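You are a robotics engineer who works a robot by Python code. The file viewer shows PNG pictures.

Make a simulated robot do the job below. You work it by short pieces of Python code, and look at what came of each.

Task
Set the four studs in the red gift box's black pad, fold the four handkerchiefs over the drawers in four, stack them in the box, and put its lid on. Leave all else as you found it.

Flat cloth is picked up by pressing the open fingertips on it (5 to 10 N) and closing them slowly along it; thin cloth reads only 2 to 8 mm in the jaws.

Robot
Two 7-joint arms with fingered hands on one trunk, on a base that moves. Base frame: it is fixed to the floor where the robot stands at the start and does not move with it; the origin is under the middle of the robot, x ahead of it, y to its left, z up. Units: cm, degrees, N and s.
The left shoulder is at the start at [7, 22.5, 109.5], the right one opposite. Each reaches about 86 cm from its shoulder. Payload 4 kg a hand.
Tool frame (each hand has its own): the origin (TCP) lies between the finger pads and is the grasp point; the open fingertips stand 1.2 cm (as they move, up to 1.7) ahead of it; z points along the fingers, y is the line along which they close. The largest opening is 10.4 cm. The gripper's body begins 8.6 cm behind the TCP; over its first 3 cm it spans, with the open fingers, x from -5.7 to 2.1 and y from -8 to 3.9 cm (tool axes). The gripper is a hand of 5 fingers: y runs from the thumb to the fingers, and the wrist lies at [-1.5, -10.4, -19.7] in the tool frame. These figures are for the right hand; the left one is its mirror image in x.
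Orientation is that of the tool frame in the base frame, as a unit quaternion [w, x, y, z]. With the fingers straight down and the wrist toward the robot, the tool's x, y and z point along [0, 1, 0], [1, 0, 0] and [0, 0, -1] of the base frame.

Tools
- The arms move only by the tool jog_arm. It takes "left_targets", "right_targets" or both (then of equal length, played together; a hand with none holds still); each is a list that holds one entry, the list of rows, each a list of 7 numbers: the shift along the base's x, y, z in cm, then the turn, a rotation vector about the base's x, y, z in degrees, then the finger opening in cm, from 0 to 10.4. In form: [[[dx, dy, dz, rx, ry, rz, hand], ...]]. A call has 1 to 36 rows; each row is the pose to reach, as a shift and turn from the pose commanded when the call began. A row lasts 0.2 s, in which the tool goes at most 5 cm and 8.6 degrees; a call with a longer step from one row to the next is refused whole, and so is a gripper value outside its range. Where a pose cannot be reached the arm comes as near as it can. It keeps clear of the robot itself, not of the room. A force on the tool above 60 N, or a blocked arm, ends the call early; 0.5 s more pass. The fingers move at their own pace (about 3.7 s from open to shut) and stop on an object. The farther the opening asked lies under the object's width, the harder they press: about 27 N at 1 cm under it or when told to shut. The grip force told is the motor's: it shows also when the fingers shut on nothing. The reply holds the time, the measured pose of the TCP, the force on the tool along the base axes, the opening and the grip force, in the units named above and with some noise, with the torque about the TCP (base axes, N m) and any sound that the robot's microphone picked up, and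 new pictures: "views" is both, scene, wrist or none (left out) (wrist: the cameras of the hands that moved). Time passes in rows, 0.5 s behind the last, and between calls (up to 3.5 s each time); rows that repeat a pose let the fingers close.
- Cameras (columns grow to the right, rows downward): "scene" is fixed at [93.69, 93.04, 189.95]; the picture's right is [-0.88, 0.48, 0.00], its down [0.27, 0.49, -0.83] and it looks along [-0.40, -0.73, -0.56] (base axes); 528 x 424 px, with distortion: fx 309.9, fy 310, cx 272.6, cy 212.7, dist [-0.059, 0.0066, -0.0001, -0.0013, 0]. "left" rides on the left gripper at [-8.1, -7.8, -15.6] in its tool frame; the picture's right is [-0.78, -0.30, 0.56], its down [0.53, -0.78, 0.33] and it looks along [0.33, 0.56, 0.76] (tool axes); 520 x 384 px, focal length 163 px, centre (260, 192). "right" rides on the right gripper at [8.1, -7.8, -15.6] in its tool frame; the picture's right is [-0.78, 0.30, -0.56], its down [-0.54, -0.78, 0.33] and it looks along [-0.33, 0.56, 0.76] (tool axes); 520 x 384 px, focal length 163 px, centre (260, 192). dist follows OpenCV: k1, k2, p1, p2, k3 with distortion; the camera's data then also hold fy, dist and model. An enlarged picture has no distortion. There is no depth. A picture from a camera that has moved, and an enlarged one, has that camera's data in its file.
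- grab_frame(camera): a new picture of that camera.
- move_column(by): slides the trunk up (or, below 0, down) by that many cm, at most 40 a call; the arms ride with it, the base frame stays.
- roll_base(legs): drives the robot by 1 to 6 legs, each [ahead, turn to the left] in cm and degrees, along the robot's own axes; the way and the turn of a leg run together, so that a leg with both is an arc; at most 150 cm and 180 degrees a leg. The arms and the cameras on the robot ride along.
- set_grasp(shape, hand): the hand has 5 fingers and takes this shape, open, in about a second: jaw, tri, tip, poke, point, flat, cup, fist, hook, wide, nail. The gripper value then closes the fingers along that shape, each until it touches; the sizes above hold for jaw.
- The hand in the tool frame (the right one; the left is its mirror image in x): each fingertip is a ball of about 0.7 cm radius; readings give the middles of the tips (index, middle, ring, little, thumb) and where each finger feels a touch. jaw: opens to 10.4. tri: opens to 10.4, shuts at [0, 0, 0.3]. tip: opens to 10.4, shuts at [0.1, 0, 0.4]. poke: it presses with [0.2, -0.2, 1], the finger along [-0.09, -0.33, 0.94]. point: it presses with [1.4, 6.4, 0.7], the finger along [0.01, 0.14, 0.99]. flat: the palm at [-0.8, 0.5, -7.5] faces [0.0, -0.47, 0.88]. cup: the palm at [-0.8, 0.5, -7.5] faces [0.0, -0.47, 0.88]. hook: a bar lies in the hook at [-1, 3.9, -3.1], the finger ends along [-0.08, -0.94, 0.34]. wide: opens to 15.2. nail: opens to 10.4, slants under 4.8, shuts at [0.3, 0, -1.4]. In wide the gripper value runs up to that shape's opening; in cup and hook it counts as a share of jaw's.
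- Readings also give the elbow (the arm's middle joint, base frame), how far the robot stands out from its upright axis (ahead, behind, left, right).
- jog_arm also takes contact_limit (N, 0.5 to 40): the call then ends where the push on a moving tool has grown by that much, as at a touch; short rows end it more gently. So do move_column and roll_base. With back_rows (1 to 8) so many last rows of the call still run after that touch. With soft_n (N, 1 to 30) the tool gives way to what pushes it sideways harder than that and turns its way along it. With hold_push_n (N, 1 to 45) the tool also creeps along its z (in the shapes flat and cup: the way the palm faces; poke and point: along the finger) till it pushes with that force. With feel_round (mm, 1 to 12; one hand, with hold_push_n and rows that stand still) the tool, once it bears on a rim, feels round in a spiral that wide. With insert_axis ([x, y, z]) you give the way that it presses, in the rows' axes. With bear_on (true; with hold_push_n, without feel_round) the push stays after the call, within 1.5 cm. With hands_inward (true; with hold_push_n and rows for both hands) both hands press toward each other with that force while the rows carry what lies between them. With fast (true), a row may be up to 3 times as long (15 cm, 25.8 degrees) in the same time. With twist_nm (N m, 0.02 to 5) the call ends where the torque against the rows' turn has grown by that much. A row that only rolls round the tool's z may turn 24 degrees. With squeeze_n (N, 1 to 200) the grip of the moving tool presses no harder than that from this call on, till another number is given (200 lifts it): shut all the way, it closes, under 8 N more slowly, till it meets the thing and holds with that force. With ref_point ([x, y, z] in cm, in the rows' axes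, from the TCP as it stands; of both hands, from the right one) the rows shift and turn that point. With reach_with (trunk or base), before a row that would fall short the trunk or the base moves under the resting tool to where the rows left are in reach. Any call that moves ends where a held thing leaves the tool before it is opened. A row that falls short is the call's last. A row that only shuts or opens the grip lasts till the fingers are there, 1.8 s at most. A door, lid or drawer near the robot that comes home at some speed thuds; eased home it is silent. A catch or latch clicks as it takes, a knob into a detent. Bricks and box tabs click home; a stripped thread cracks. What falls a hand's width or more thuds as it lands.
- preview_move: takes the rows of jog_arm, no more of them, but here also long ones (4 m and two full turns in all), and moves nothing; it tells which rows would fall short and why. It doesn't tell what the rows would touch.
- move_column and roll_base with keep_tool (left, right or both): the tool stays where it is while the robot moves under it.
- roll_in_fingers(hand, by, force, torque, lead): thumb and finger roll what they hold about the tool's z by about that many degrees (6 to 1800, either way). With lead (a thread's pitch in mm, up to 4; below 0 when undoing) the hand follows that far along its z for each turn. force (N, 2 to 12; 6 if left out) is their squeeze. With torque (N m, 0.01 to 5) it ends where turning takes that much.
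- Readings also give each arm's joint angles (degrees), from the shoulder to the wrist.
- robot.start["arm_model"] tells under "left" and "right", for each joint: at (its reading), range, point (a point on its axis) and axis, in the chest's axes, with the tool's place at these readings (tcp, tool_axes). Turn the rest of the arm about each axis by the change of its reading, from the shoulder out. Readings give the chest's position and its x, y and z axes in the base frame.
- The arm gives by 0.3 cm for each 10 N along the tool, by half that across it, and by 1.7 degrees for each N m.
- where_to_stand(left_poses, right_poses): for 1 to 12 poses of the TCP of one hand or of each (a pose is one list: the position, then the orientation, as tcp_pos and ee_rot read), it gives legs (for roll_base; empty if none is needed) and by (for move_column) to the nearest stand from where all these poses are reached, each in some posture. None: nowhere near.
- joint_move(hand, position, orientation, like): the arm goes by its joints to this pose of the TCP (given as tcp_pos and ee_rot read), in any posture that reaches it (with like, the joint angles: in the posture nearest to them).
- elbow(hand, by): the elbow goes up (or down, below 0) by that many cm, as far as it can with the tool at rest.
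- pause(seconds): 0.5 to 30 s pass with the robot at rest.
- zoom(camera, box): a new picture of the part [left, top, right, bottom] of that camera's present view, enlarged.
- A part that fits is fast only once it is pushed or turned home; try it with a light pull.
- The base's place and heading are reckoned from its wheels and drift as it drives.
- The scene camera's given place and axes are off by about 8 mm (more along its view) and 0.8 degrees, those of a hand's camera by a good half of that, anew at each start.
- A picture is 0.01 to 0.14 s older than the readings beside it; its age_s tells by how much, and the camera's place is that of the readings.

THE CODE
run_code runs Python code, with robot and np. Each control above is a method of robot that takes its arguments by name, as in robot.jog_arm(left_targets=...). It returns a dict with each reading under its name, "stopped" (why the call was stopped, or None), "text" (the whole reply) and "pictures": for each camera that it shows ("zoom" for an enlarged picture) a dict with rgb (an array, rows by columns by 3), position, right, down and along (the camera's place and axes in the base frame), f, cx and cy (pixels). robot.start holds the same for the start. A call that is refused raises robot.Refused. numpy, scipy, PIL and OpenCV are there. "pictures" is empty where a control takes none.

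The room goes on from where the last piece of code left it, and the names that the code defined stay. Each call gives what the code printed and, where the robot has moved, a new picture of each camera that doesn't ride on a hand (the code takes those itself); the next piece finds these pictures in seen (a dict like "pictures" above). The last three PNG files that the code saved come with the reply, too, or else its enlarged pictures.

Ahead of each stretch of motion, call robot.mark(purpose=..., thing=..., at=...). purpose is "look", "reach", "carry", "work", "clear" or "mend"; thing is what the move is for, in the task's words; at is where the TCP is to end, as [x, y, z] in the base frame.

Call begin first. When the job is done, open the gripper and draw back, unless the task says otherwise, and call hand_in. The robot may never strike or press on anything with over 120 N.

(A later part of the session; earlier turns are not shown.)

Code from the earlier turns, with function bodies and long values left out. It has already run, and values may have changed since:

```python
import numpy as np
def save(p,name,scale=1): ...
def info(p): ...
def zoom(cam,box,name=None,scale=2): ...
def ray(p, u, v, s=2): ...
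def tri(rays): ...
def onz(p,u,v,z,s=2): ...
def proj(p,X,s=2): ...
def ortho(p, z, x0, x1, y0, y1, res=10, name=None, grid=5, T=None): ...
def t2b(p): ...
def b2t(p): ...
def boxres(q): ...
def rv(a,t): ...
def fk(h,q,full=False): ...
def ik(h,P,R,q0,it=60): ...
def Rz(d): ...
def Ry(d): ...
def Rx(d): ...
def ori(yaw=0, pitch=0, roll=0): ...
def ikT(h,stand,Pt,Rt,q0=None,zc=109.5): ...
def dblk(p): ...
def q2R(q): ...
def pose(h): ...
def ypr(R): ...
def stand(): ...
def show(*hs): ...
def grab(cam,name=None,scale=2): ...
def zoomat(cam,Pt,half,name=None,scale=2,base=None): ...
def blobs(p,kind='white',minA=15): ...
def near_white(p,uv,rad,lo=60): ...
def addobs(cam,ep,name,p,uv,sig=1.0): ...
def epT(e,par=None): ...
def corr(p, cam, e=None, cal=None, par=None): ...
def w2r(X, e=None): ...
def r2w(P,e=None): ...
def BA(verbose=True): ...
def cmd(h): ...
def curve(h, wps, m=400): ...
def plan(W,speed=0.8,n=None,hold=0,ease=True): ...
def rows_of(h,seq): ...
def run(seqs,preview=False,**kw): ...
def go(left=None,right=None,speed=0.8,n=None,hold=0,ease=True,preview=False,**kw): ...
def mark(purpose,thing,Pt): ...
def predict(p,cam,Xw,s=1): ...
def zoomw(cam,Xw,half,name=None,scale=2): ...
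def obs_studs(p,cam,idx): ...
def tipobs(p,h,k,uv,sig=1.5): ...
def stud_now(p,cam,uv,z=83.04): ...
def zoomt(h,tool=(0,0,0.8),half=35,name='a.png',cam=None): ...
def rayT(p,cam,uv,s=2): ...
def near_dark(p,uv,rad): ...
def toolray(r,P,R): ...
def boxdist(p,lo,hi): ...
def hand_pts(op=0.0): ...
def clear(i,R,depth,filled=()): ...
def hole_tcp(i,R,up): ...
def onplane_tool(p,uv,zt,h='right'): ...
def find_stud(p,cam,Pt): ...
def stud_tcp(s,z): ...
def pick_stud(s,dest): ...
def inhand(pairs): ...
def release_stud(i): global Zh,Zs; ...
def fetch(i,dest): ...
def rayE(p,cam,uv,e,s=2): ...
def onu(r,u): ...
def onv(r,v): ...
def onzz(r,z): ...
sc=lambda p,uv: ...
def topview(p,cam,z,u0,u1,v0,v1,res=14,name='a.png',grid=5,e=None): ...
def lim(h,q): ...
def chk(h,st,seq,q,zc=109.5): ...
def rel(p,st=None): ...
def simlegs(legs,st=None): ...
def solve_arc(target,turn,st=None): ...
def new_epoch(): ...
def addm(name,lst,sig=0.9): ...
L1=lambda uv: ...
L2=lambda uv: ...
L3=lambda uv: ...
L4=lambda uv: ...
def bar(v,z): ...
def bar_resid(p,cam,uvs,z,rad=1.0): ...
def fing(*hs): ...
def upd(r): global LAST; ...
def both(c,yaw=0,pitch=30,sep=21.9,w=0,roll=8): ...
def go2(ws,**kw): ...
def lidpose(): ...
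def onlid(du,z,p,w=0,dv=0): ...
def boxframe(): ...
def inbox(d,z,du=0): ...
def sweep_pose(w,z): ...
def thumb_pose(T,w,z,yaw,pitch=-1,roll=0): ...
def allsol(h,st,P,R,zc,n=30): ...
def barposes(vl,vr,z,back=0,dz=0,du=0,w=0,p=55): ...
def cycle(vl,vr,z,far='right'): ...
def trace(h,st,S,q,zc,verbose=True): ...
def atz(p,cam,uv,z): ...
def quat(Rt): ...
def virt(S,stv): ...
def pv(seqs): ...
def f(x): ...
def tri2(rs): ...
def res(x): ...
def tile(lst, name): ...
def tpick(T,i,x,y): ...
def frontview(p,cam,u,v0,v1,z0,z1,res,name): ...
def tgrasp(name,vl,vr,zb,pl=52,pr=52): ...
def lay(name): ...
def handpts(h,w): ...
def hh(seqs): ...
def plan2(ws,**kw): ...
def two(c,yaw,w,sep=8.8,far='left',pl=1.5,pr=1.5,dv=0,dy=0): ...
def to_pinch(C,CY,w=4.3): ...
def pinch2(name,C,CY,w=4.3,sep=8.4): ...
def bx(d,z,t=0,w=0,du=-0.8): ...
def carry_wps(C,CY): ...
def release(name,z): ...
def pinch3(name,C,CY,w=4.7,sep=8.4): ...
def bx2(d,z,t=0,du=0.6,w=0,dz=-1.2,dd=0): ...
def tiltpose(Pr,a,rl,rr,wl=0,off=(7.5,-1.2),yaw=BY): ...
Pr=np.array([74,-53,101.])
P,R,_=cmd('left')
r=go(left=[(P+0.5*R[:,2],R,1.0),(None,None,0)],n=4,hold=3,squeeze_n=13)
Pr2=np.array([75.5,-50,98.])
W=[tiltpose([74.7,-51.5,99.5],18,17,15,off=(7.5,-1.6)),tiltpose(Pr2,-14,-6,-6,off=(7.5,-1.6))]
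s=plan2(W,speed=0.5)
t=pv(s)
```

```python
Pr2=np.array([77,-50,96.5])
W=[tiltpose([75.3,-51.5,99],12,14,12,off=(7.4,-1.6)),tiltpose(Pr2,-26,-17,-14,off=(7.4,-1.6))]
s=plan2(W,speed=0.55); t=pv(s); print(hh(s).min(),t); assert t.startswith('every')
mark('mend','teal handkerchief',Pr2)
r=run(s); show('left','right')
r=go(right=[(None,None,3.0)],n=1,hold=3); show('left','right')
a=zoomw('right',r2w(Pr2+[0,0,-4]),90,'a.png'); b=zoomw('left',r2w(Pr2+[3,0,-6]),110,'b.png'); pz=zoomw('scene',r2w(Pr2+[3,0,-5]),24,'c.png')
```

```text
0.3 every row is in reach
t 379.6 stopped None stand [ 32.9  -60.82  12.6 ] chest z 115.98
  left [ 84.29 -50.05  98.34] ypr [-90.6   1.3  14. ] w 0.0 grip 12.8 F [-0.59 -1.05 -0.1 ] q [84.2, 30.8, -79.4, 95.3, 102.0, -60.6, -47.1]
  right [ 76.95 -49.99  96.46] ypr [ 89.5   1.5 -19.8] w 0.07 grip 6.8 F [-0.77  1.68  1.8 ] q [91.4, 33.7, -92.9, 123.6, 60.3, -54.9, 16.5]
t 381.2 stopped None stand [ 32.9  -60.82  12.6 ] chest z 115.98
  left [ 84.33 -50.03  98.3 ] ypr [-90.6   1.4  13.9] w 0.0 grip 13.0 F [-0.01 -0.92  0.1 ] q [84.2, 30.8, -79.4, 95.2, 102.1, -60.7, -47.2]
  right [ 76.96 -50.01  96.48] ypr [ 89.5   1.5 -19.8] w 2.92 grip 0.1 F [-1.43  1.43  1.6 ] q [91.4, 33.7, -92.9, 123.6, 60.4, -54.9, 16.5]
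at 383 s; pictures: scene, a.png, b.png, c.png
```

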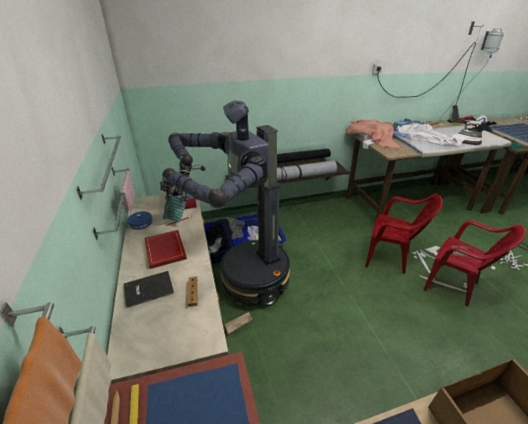

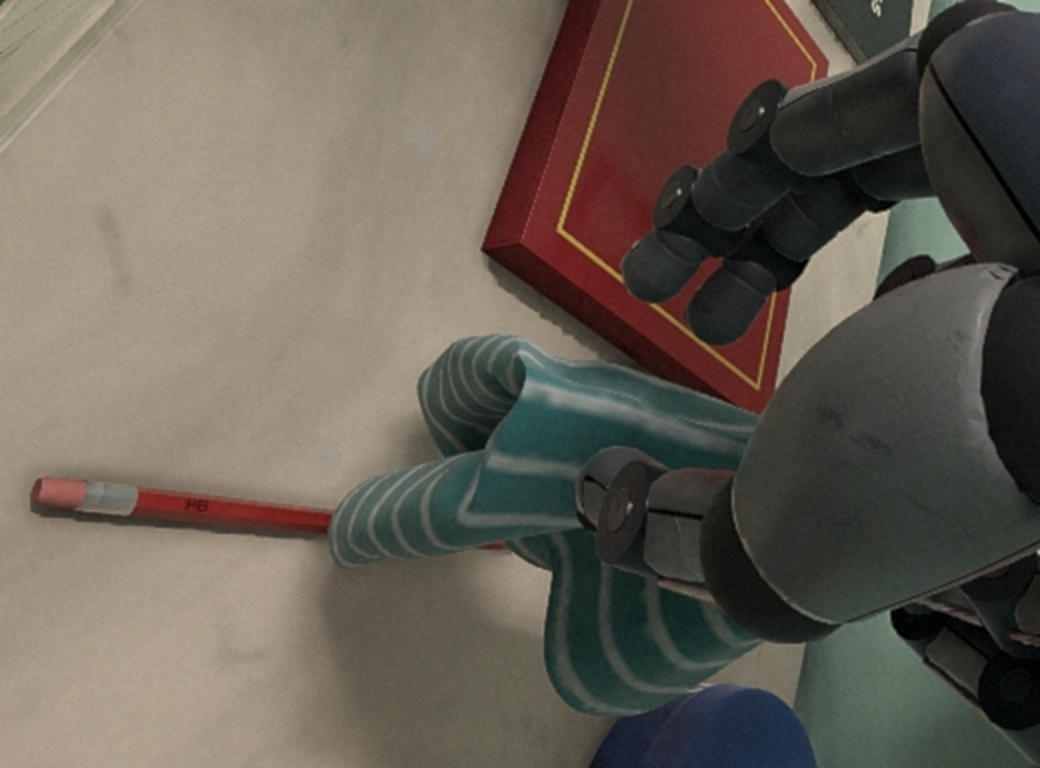

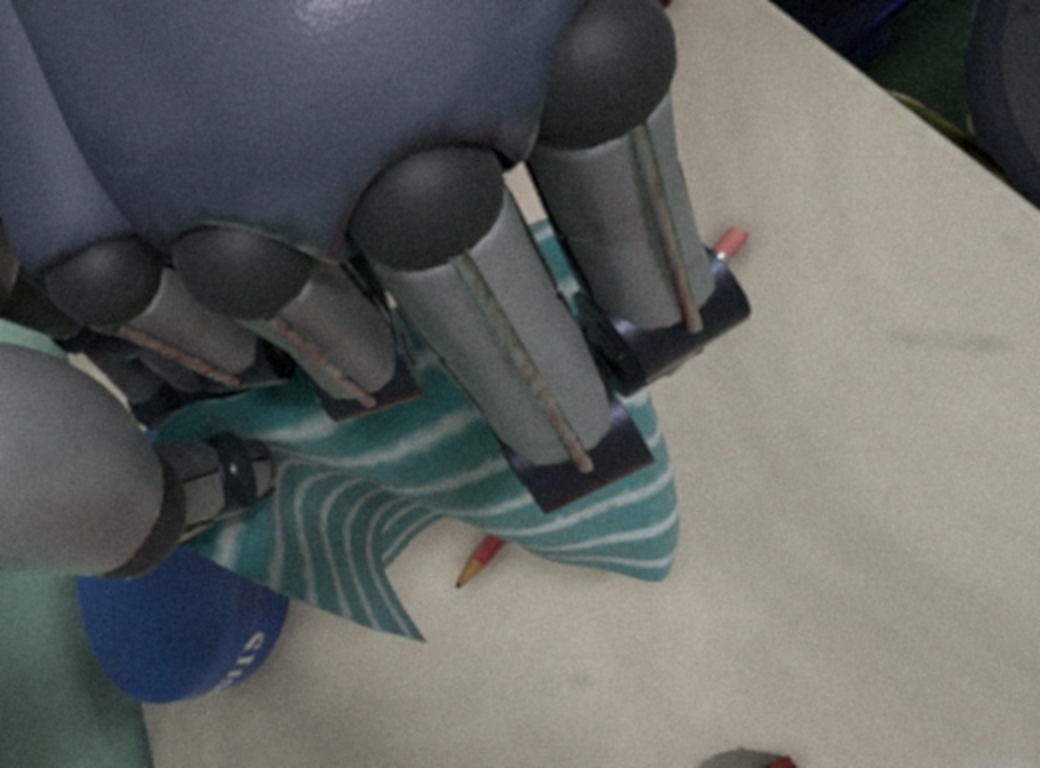

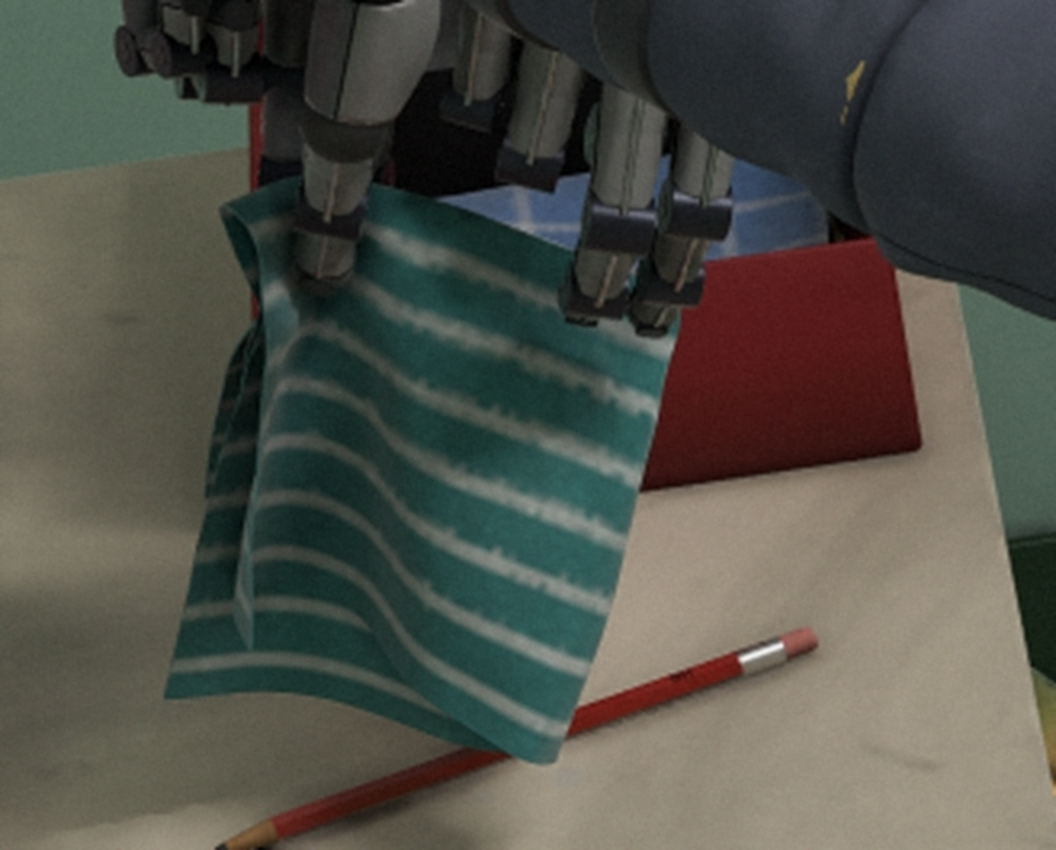

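```python
def epi(p1,c1,uv,p2,c2,poly):
    o,d=rayT(p1,c1,uv); best=None
    for i in range(len(poly)-1):
        for t in np.linspace(0,1,40):
            q=np.array(poly[i])*(1-t)+np.array(poly[i+1])*t; o2,d2=rayT(p2,c2,q)
            n=np.cross(d,d2); e=abs((o2-o)@n)/np.linalg.norm(n)
            if best is None or e<best[0]: best=(round(e,2),np.round(q),np.round(tri2([(o,d),(o2,d2)]),2))
    return best
edge=[(686,280),(680,310),(658,410),(625,545),(585,675),(556,762)]
for uv in [(523,353),(523,385),(487,455),(460,518),(418,385),(333,545)]:
    print(uv,epi(a,'right',uv,pz,'scene',edge))
top=[(380,183),(440,198),(570,250),(680,300)]
for uv in [(600,365),(680,390),(750,415)]: print('top',uv,epi(a,'right',uv,pz,'scene',top))
o,_=rayT(a,'right',(500,400)); print(o)
a2=zoomw('right',r2w(np.array([76.5,-51,94.5])),45,'a.png'); pz2=zoomw('scene',r2w(np.array([77,-51,94.5])),11,'c.png')
```

```text
(523, 353) (np.float64(0.0), array([675., 333.]), array([ 75.8 , -50.  ,  93.65]))
(523, 385) (np.float64(0.04), array([686., 280.]), array([ 75.31, -51.07,  94.62]))
(487, 455) (np.float64(0.37), array([686., 280.]), array([ 75.47, -52.32,  94.  ]))
(460, 518) (np.float64(0.73), array([686., 280.]), array([ 75.64, -53.38,  93.51]))
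(418, 385) (np.float64(0.0), array([594., 645.]), array([ 79.33, -48.27,  85.31]))
(333, 545) (np.float64(0.0), array([660., 400.]), array([ 76.62, -53.99,  89.23]))
top (600, 365) (np.float64(0.01), array([643., 283.]), array([ 76.37, -50.03,  95.31]))
top (680, 390) (np.float64(0.02), array([587., 258.]), array([ 77.66, -49.9 ,  96.4 ]))
top (750, 415) (np.float64(0.03), array([537., 237.]), array([ 78.83, -49.81,  97.33]))
[ 64.66 -58.01 107.71]
at 383 s; pictures: a.png, c.png
```

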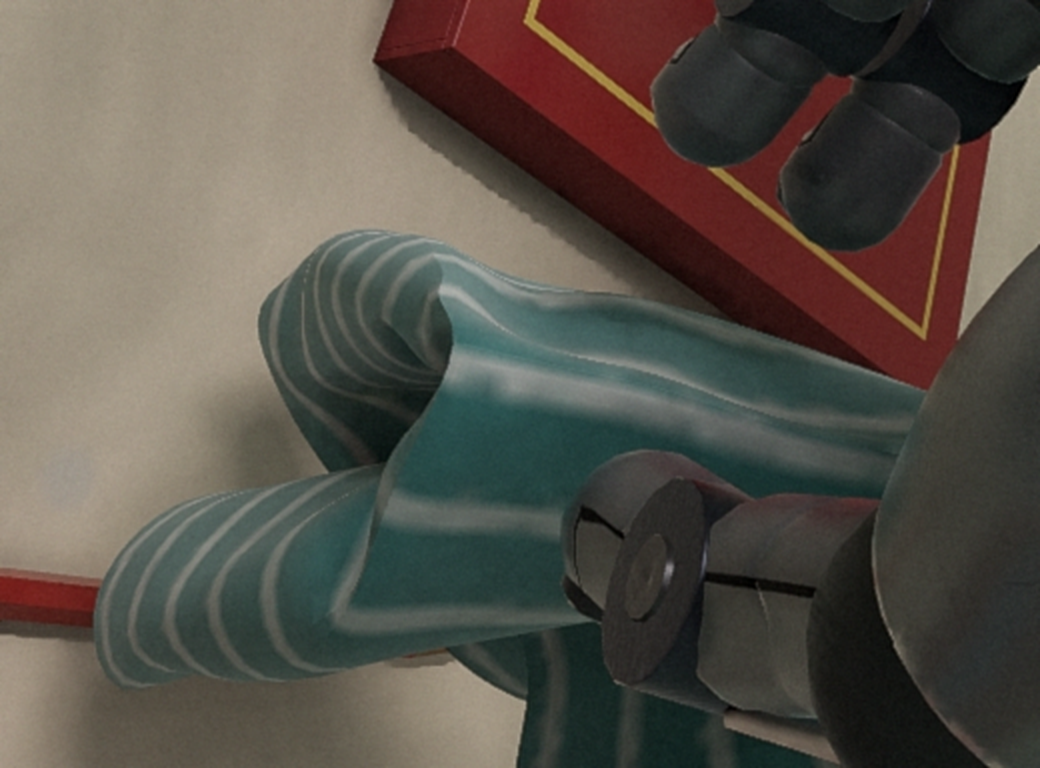

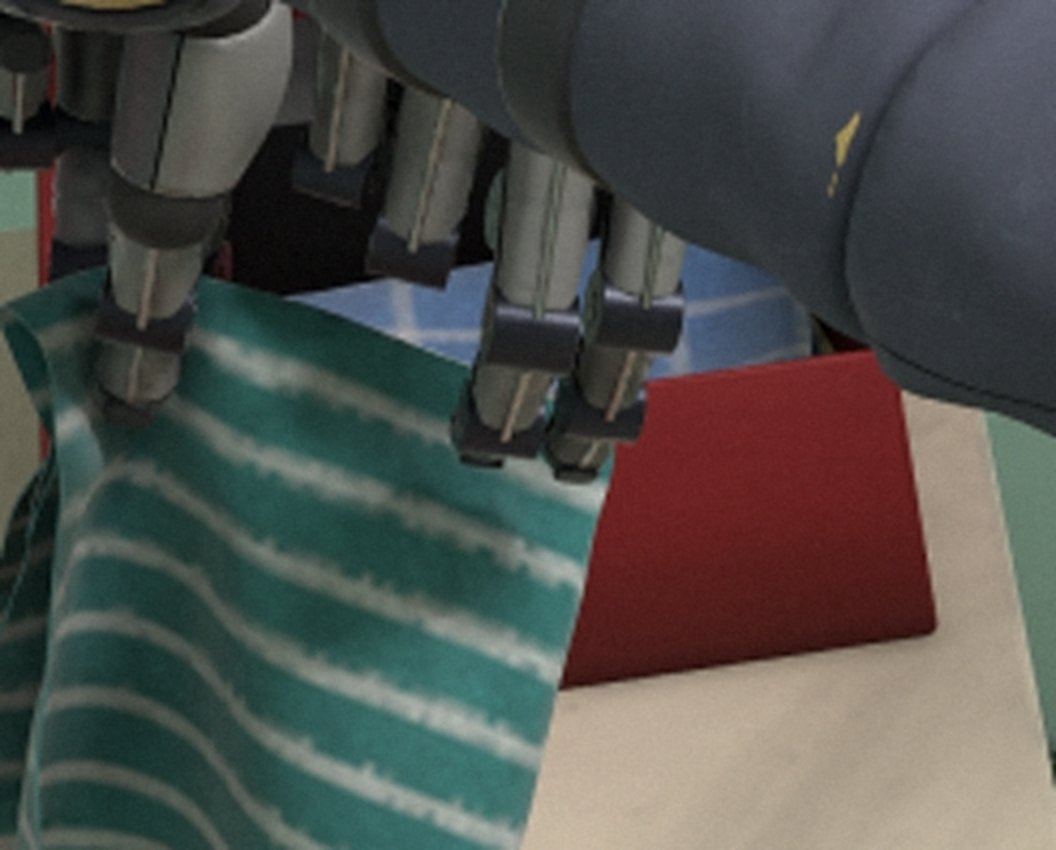

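```python
Rg=ori(90,-12,-24); Pg=np.array([77.3,-51.25,94.1])
W=[(Pg-1.8*Rg[:,2],Rg,4.2),(Pg,Rg,4.0)]
print(hh({'left':[cmd('left')]*2,'right':W}),go(right=W,preview=True)[:200])
mark('mend','teal handkerchief',Pg)
r=go(right=W,n=7); show('left','right')
a1=zoomw('right',r2w(np.array([76.5,-51,93.5])),60,'b.png')
r=go(right=[(None,None,0)],n=8,ease=False,hold=3,squeeze_n=15); show('left','right')
a2=zoomw('right',r2w(np.array([76.5,-51,93.5])),60,'a.png'); pz=zoomw('scene',r2w(Pr2+[3,0,-5]),24,'c.png')
```

```text
[1.3 1.2] every row is in reach
right fingertips at the last pose, as now bent (base frame): [[64.6, -64.2, 92.9], [66.2, -64.4, 93.6], [64.9, -65.7, 100.3], [65.7, -65.8, 101.2], [64.4, -68.6, 94.3]]
t 384.4 stopped None stand [ 32.9  -60.82  12.6 ] chest z 116.1
  left [ 84.33 -50.03  98.32] ypr [-90.6   1.4  13.9] w 0.0 grip 13.4 F [-0.3  -0.98  0.2 ] q [84.1, 30.8, -79.5, 95.2, 102.0, -60.6, -47.3]
  right [ 77.21 -51.27  94.03] ypr [ 90.  -12.  -23.9] w 4.11 grip 0.1 F [-0.82  1.46  0.7 ] q [94.8, 26.8, -98.1, 120.7, 62.0, -64.2, 14.2]
t 388.4 stopped None stand [ 32.9  -60.82  12.6 ] chest z 116.1
  left [ 84.33 -50.03  98.3 ] ypr [-90.6   1.4  13.9] w 0.0 grip 12.9 F [-0.71 -0.97  0.1 ] q [84.1, 30.8, -79.5, 95.2, 102.0, -60.6, -47.3]
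  right [ 77.22 -51.25  94.06] ypr [ 90.  -12.  -23.9] w 0.48 grip 14.8 F [-0.67  1.7   0.9 ] q [94.8, 26.8, -98.1, 120.7, 62.0, -64.2, 14.3]
at 389 s; pictures: scene, b.png, a.png, c.png
```

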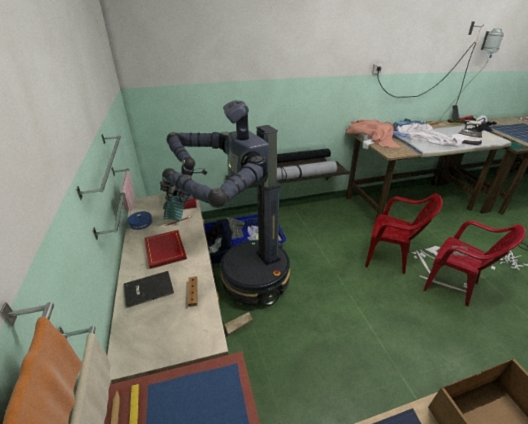

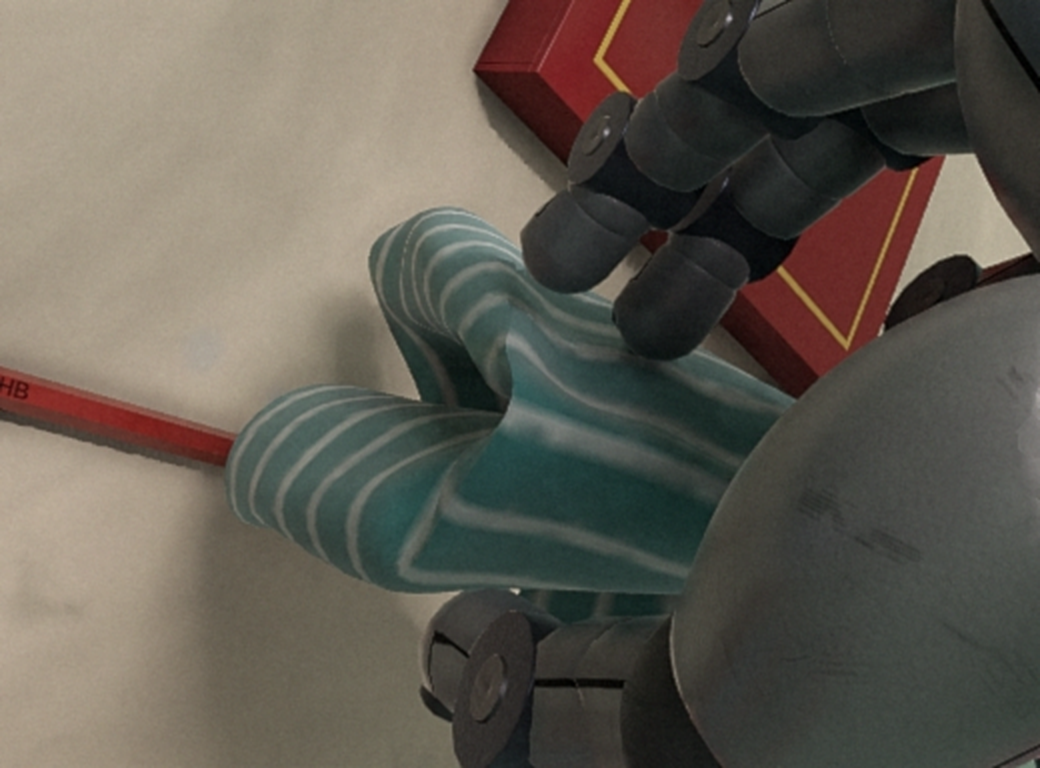

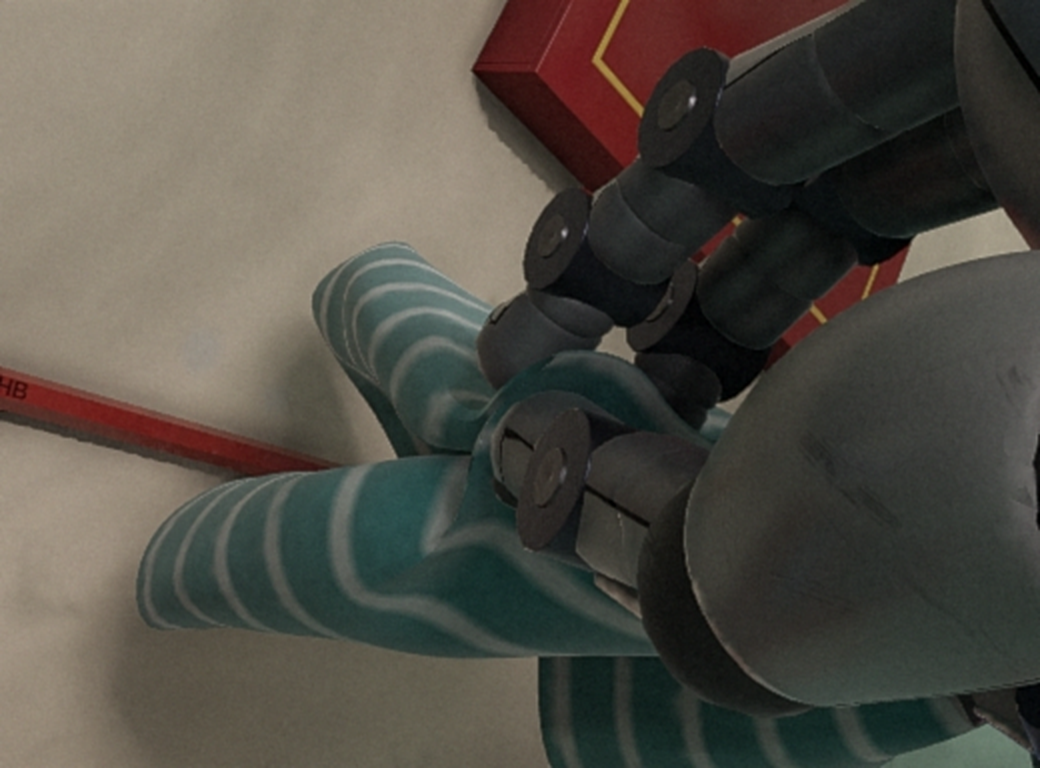

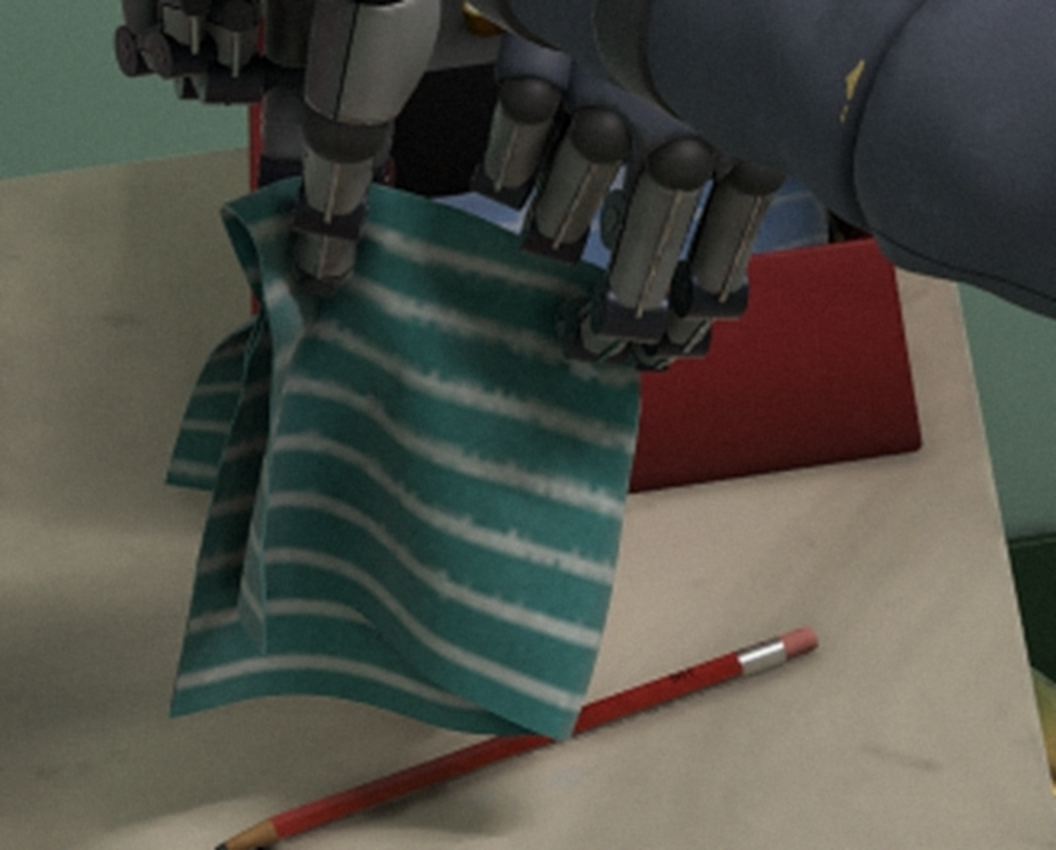

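```python
Pr=np.array([74.5,-52,102.5]); OFF=(8.1,0.4)
W=[tiltpose([75.8,-51.5,98.5],10,12,12,off=OFF),tiltpose(Pr,48,44,41,off=OFF)]
s=plan2(W,speed=0.55); t=pv(s); print(hh(s).min(),t); assert t.startswith('every')
mark('mend','teal handkerchief',Pr)
r=run(s); show('left','right')
pz1=zoomw('scene',r2w(Pr+[2,0,-8]),27,'b.png')
r=go(left=[(None,None,2.6)],n=1,hold=3); show('left','right')
a=zoomw('right',r2w(Pr+[2,0,-7]),100,'a.png'); pz=zoomw('scene',r2w(Pr+[2,0,-8]),27,'c.png')
```

```text
0.8 every row is in reach
t 393.5 stopped None stand [ 32.9  -60.82  12.6 ] chest z 116.05
  left [ 80.25 -52.    96.72] ypr [-90.8   1.8 -46.7] w 0.0 grip 13.2 F [ 0.85 -1.56 -3.5 ] q [79.6, 3.8, -80.6, 41.5, 132.7, -105.2, -43.4]
  right [ 74.39 -52.   102.48] ypr [89.3  1.5 35. ] w 0.44 grip 15.3 F [-1.47  0.2  -1.5 ] q [83.4, 34.1, -78.5, 95.7, 126.5, -68.2, -9.7]
t 395.6 stopped None stand [ 32.9  -60.82  12.6 ] chest z 116.05
  left [ 80.24 -51.99  96.7 ] ypr [-90.8   1.8 -46.9] w 2.74 grip 0.0 F [ 1.35 -1.04 -3.1 ] q [79.6, 3.8, -80.6, 41.3, 132.8, -105.4, -43.3]
  right [ 74.41 -52.02 102.47] ypr [89.3  1.5 35. ] w 0.44 grip 14.8 F [-1.4   0.31 -1.8 ] q [83.4, 34.1, -78.5, 95.8, 126.5, -68.2, -9.7]
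at 396 s; pictures: scene, b.png, a.png, c.png
```

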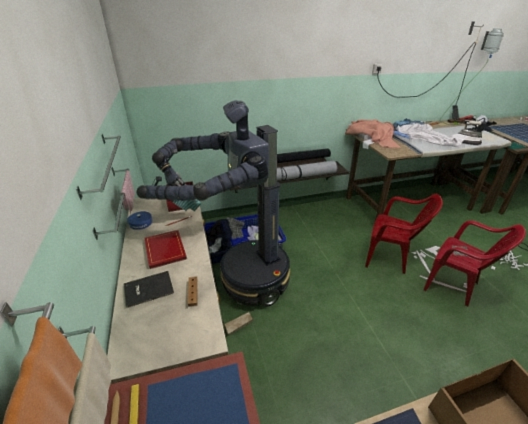

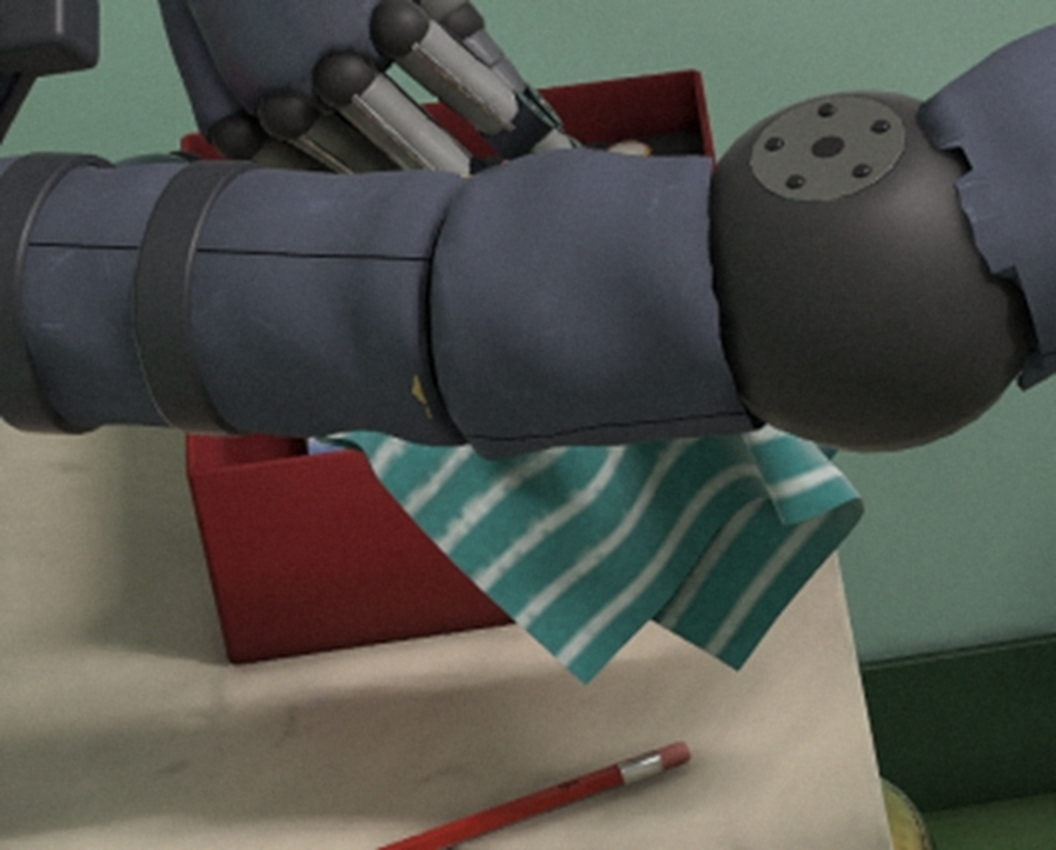

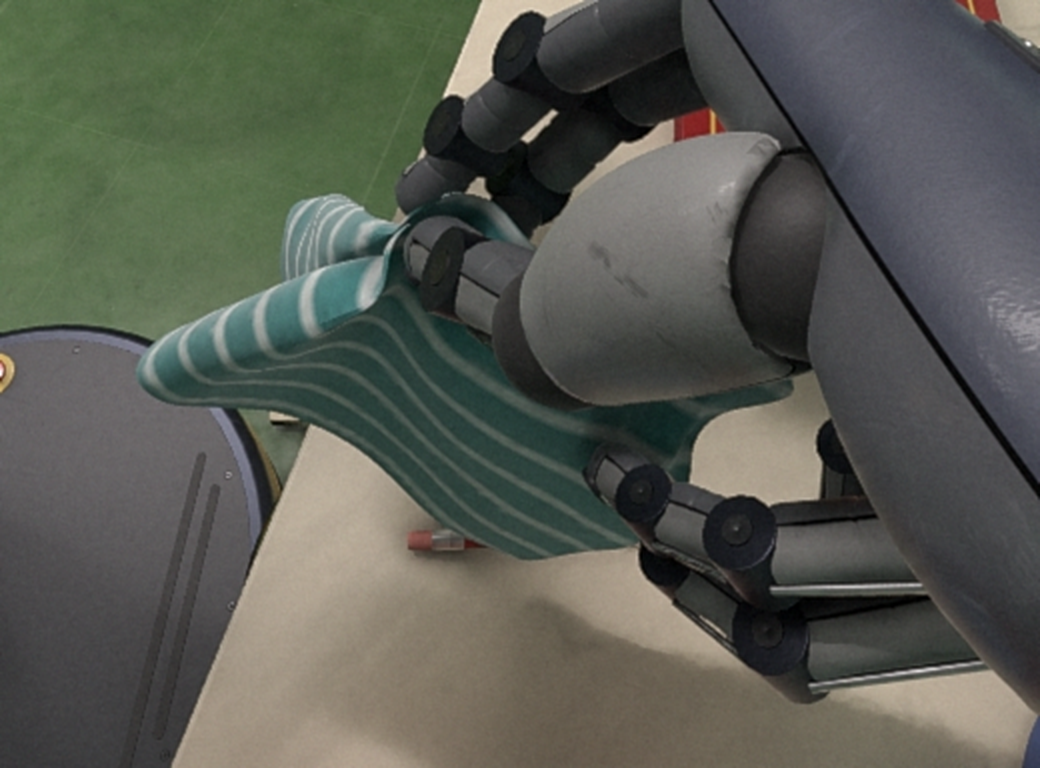

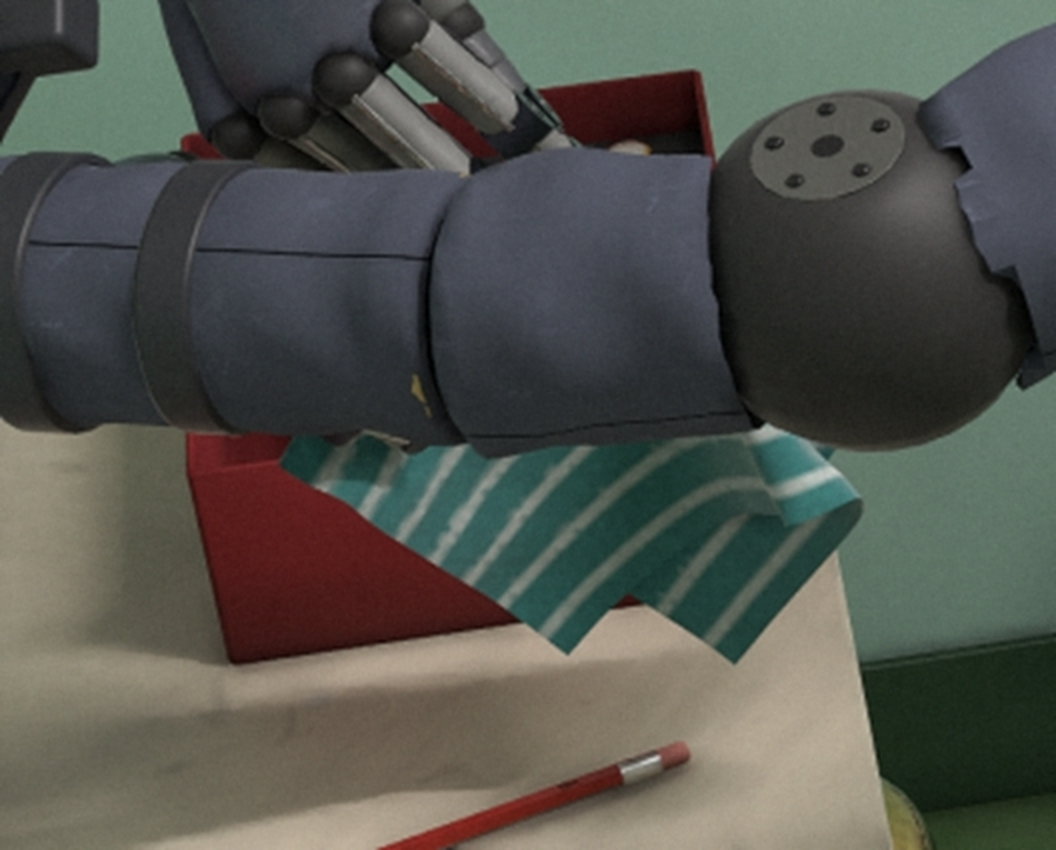

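```python
import datetime; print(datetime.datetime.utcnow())
P,R,_=cmd('left')
Pr=np.array([76,-52,108.5])
W=[((P-3.5*R[:,2]+[0.5,0,-1],R,4.2),(np.array([74.3,-52,104.]),ori(95,1.5,30),0)),
   ((np.array([86,-46,97.]),ori(-66,0,-60),4.2),(np.array([75,-52,107.]),ori(115,1.5,22),0)),
   ((np.array([86,-39,96.]),ori(-45,0,-70),4.2),(Pr,ori(135,1.5,15),0))]
s=plan2(W,speed=0.55); t=pv(s); print(hh(s).min(),t); assert t.startswith('every')
mark('mend','teal handkerchief',W[-1][0][0])
r=run(s); show('left','right')
a=zoomw('right',r2w(Pr+[3,3,-10]),110,'a.png'); b=zoomw('left',r2w(Pr+[3,3,-11]),130,'b.png'); pz=zoomw('scene',r2w(Pr+[3,3,-9]),30,'c.png')
```

```text
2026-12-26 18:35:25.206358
1.9 left hand would fall short: row 4, 5, 6, 7, 8 (row 4: joint 5, 6 at its end (1 is at the shoulder); short by 1.0 cm and 5.0 degrees; another posture of the arm reaches the last pose; with reach_with the robot looks for a place from which the rows are in reach)
Traceback (most recent call last):
  File "code141", line 8, in <module>
    s=plan2(W,speed=0.55); t=pv(s); print(hh(s).min(),t); assert t.startswith('every')
                                                                 ~~~~~~~~~~~~^^^^^^^^^
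AssertionError
at 396 s; pictures: scene
```

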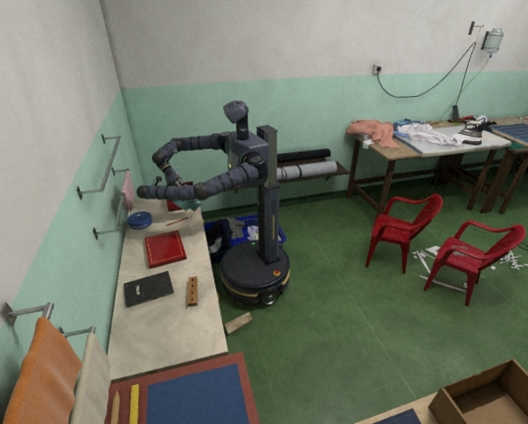

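```python
for y1,r1,y2,r2 in ((-70,-42,-45,-55),(-70,-42,-45,-65),(-65,-45,-35,-65),(-70,-40,-45,-50)):
    W=[((P-3.2*R[:,2]+[-0.3,0,-0.3],ori(-88,1.5,-42),4.2),(np.array([73.3,-52,104.5]),ori(95,1.5,30),0)),
       ((np.array([84.5,-47,97.]),ori(y1,0,r1),4.2),(np.array([74,-52,107.]),ori(112,1.5,22),0)),
       ((np.array([85,-40,96.]),ori(y2,0,r2),4.2),(np.array([75,-52,108.5]),ori(y2+180,1.5,15),0))]
    s=plan2(W,speed=0.55); print(y1,r1,y2,r2,hh(s).min(),pv(s)[:250])
    q=np.array([79.6,3.8,-80.6,41.3,132.8,-105.4,-43.3])
    for w in W:
        q,e=ikT('left',stand(),w[0][0],w[0][1],q,116); print('    ',np.round(q),round(e,1))
```

```text
-70 -42 -45 -55 1.8 every row is in reach
     [  79.    2.  -70.   39.  123. -106.  -42.] 0.0
     [ 75.  13. -64.  48. 118. -97. -31.] 0.0
     [ 63.  26. -49.  57. 117. -90. -14.] 0.0
-70 -42 -45 -65 1.8 every row is in reach
     [  79.    2.  -70.   39.  123. -106.  -42.] 0.0
     [ 75.  13. -64.  48. 118. -97. -31.] 0.0
     [ 61.  22. -45.  48. 119. -95. -14.] 0.0
-65 -45 -35 -65 1.8 every row is in reach
     [  79.    2.  -70.   39.  123. -106.  -42.] 0.0
     [ 72.  15. -61.  51. 117. -95. -26.] 0.0
     [ 54.  28. -40.  62. 116. -85.  -5.] 0.0
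-70 -40 -45 -50 1.8 every row is in reach
     [  79.    2.  -70.   39.  123. -106.  -42.] 0.0
     [ 75.  14. -64.  51. 117. -95. -31.] 0.0
     [ 63.  28. -51.  61. 115. -87. -14.] 0.0
at 396 s; pictures: scene
```

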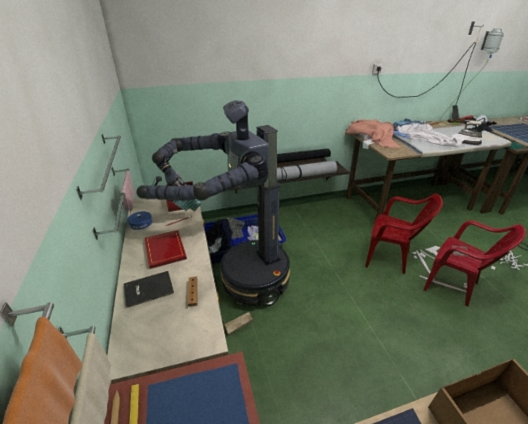

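```python
y1,r1,y2,r2=-70,-42,-45,-65
Pr=np.array([75,-52,108.5])
W=[((P-3.2*R[:,2]+[-0.3,0,-0.3],ori(-88,1.5,-42),4.2),(np.array([73.3,-52,104.5]),ori(95,1.5,30),0)),
   ((np.array([84.5,-47,97.]),ori(y1,0,r1),4.2),(np.array([74,-52,107.]),ori(112,1.5,22),0)),
   ((np.array([85,-40,96.]),ori(y2,0,r2),4.2),(Pr,ori(y2+180,1.5,15),0))]
mark('mend','teal handkerchief',W[-1][0][0])
r=go2(W,speed=0.55); show('left','right')
a=zoomw('right',r2w(Pr+[3,3,-10]),110,'a.png'); b=zoomw('left',r2w(Pr+[3,3,-11]),130,'b.png'); pz=zoomw('scene',r2w(Pr+[3,3,-9]),30,'c.png')
```

```text
t 399.7 stopped None stand [ 32.9  -60.82  12.6 ] chest z 115.95
  left [ 85.   -39.97  95.96] ypr [-45.4   0.2 -65. ] w 4.14 grip 0.0 F [ 0.16 -0.27 -1.6 ] q [69.9, 27.7, -70.8, 48.5, 141.0, -87.8, -20.3]
  right [ 74.92 -52.   108.43] ypr [134.9   1.7  15.2] w 0.44 grip 15.2 F [-0.22  0.06 -1.5 ] q [91.5, 18.5, -72.7, 81.1, 129.0, -96.0, -46.4]
at 400 s; pictures: scene, a.png, b.png, c.png
```

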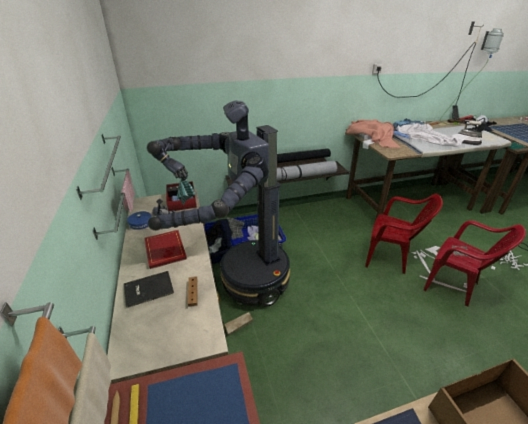

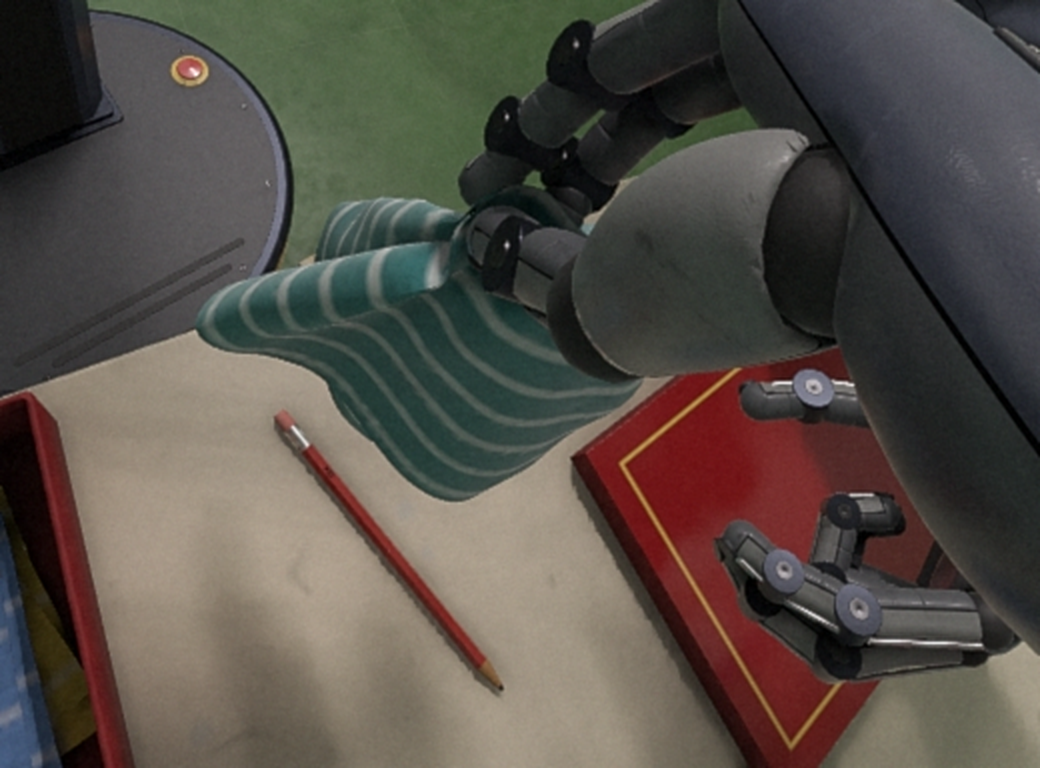

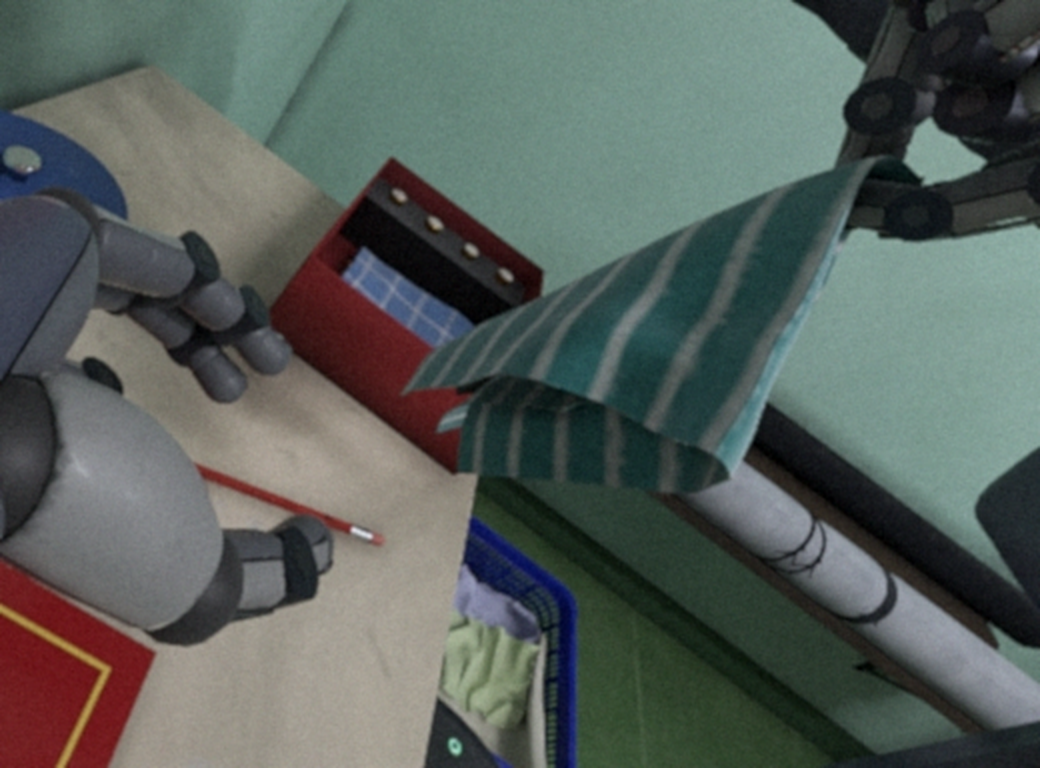

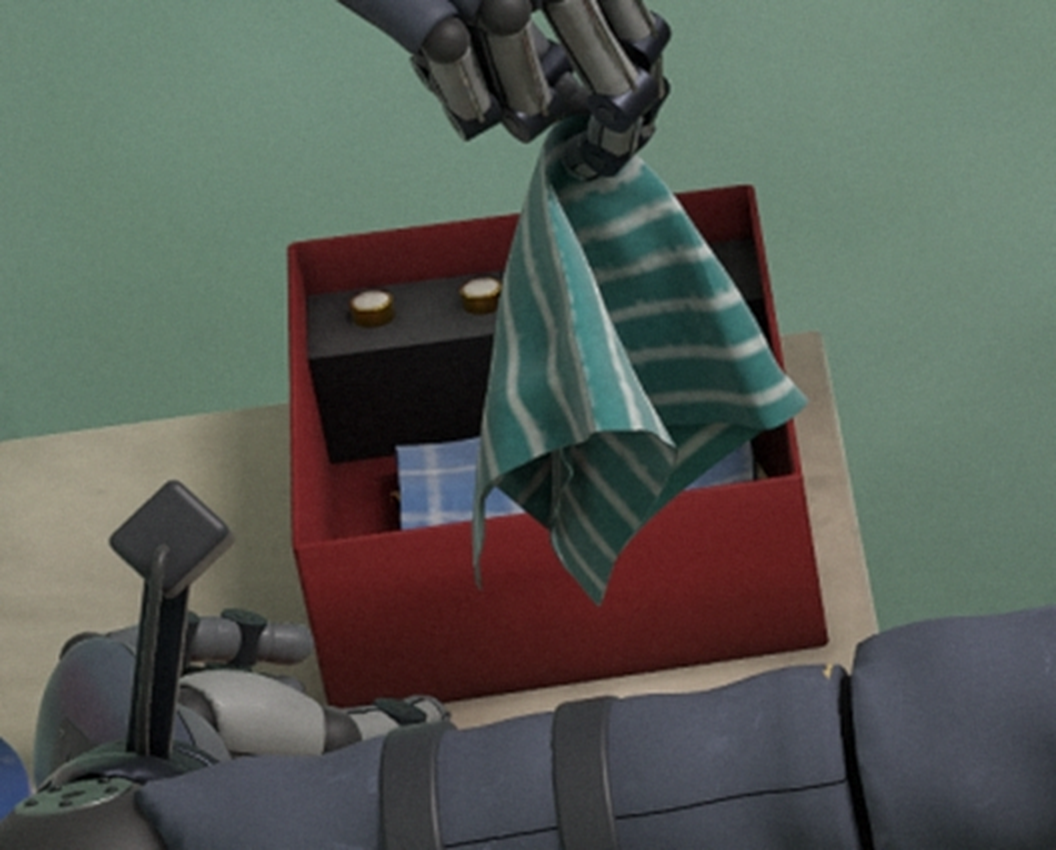

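```python
def t3(*o):
    rs=[rayT(p,c,uv) for p,c,uv in o]; X=tri2(rs)
    return np.round(X,2),[round(float(np.linalg.norm(np.cross(X-a_,d_/np.linalg.norm(d_)))),2) for a_,d_ in rs]
print('c4',t3((b,'left',(403,393)),(pz,'scene',(479,590))))
print('c1',t3((b,'left',(460,473)),(pz,'scene',(600,604))))
print('c?',t3((b,'left',(439,429)),(pz,'scene',(600,604))))
print('ridge end',t3((b,'left',(730,476)),(pz,'scene',(675,446))))
fe=[(479,590),(485,510),(495,482),(545,455),(595,433),(660,432)]
for uv in [(440,388),(480,380),(535,379),(600,401),(650,428)]: print('far edge',uv,epi(b,'left',uv,pz,'scene',fe))
b2=zoomw('left',r2w(np.array([79,-50,94.])),50,'b.png'); pz2=zoomw('scene',r2w(np.array([78,-50,95.])),12,'c.png'); a2=zoomw('right',r2w(np.array([79,-50,94.])),45,'a.png')
```

```text
c4 (array([ 80.77, -49.32,  93.52]), [0.05, 0.05])
c1 (array([ 77.01, -48.17,  92.91]), [0.0, 0.0])
c? (array([ 77.13, -53.25,  90.08]), [0.22, 0.22])
ridge end (array([ 73.74, -44.39, 101.17]), [0.45, 0.45])
far edge (440, 388) (np.float64(0.01), array([482., 549.]), array([ 80.34, -47.8 ,  95.9 ]))
far edge (480, 380) (np.float64(0.03), array([485., 512.]), array([ 79.97, -46.67,  97.91]))
far edge (535, 379) (np.float64(0.0), array([509., 474.]), array([ 78.97, -46.18,  99.46]))
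far edge (600, 401) (np.float64(0.0), array([568., 445.]), array([ 77.  , -46.34, 100.15]))
far edge (650, 428) (np.float64(0.0), array([574., 442.]), array([ 76.71, -43.99, 101.55]))
at 400 s; pictures: b.png, c.png, a.png
```

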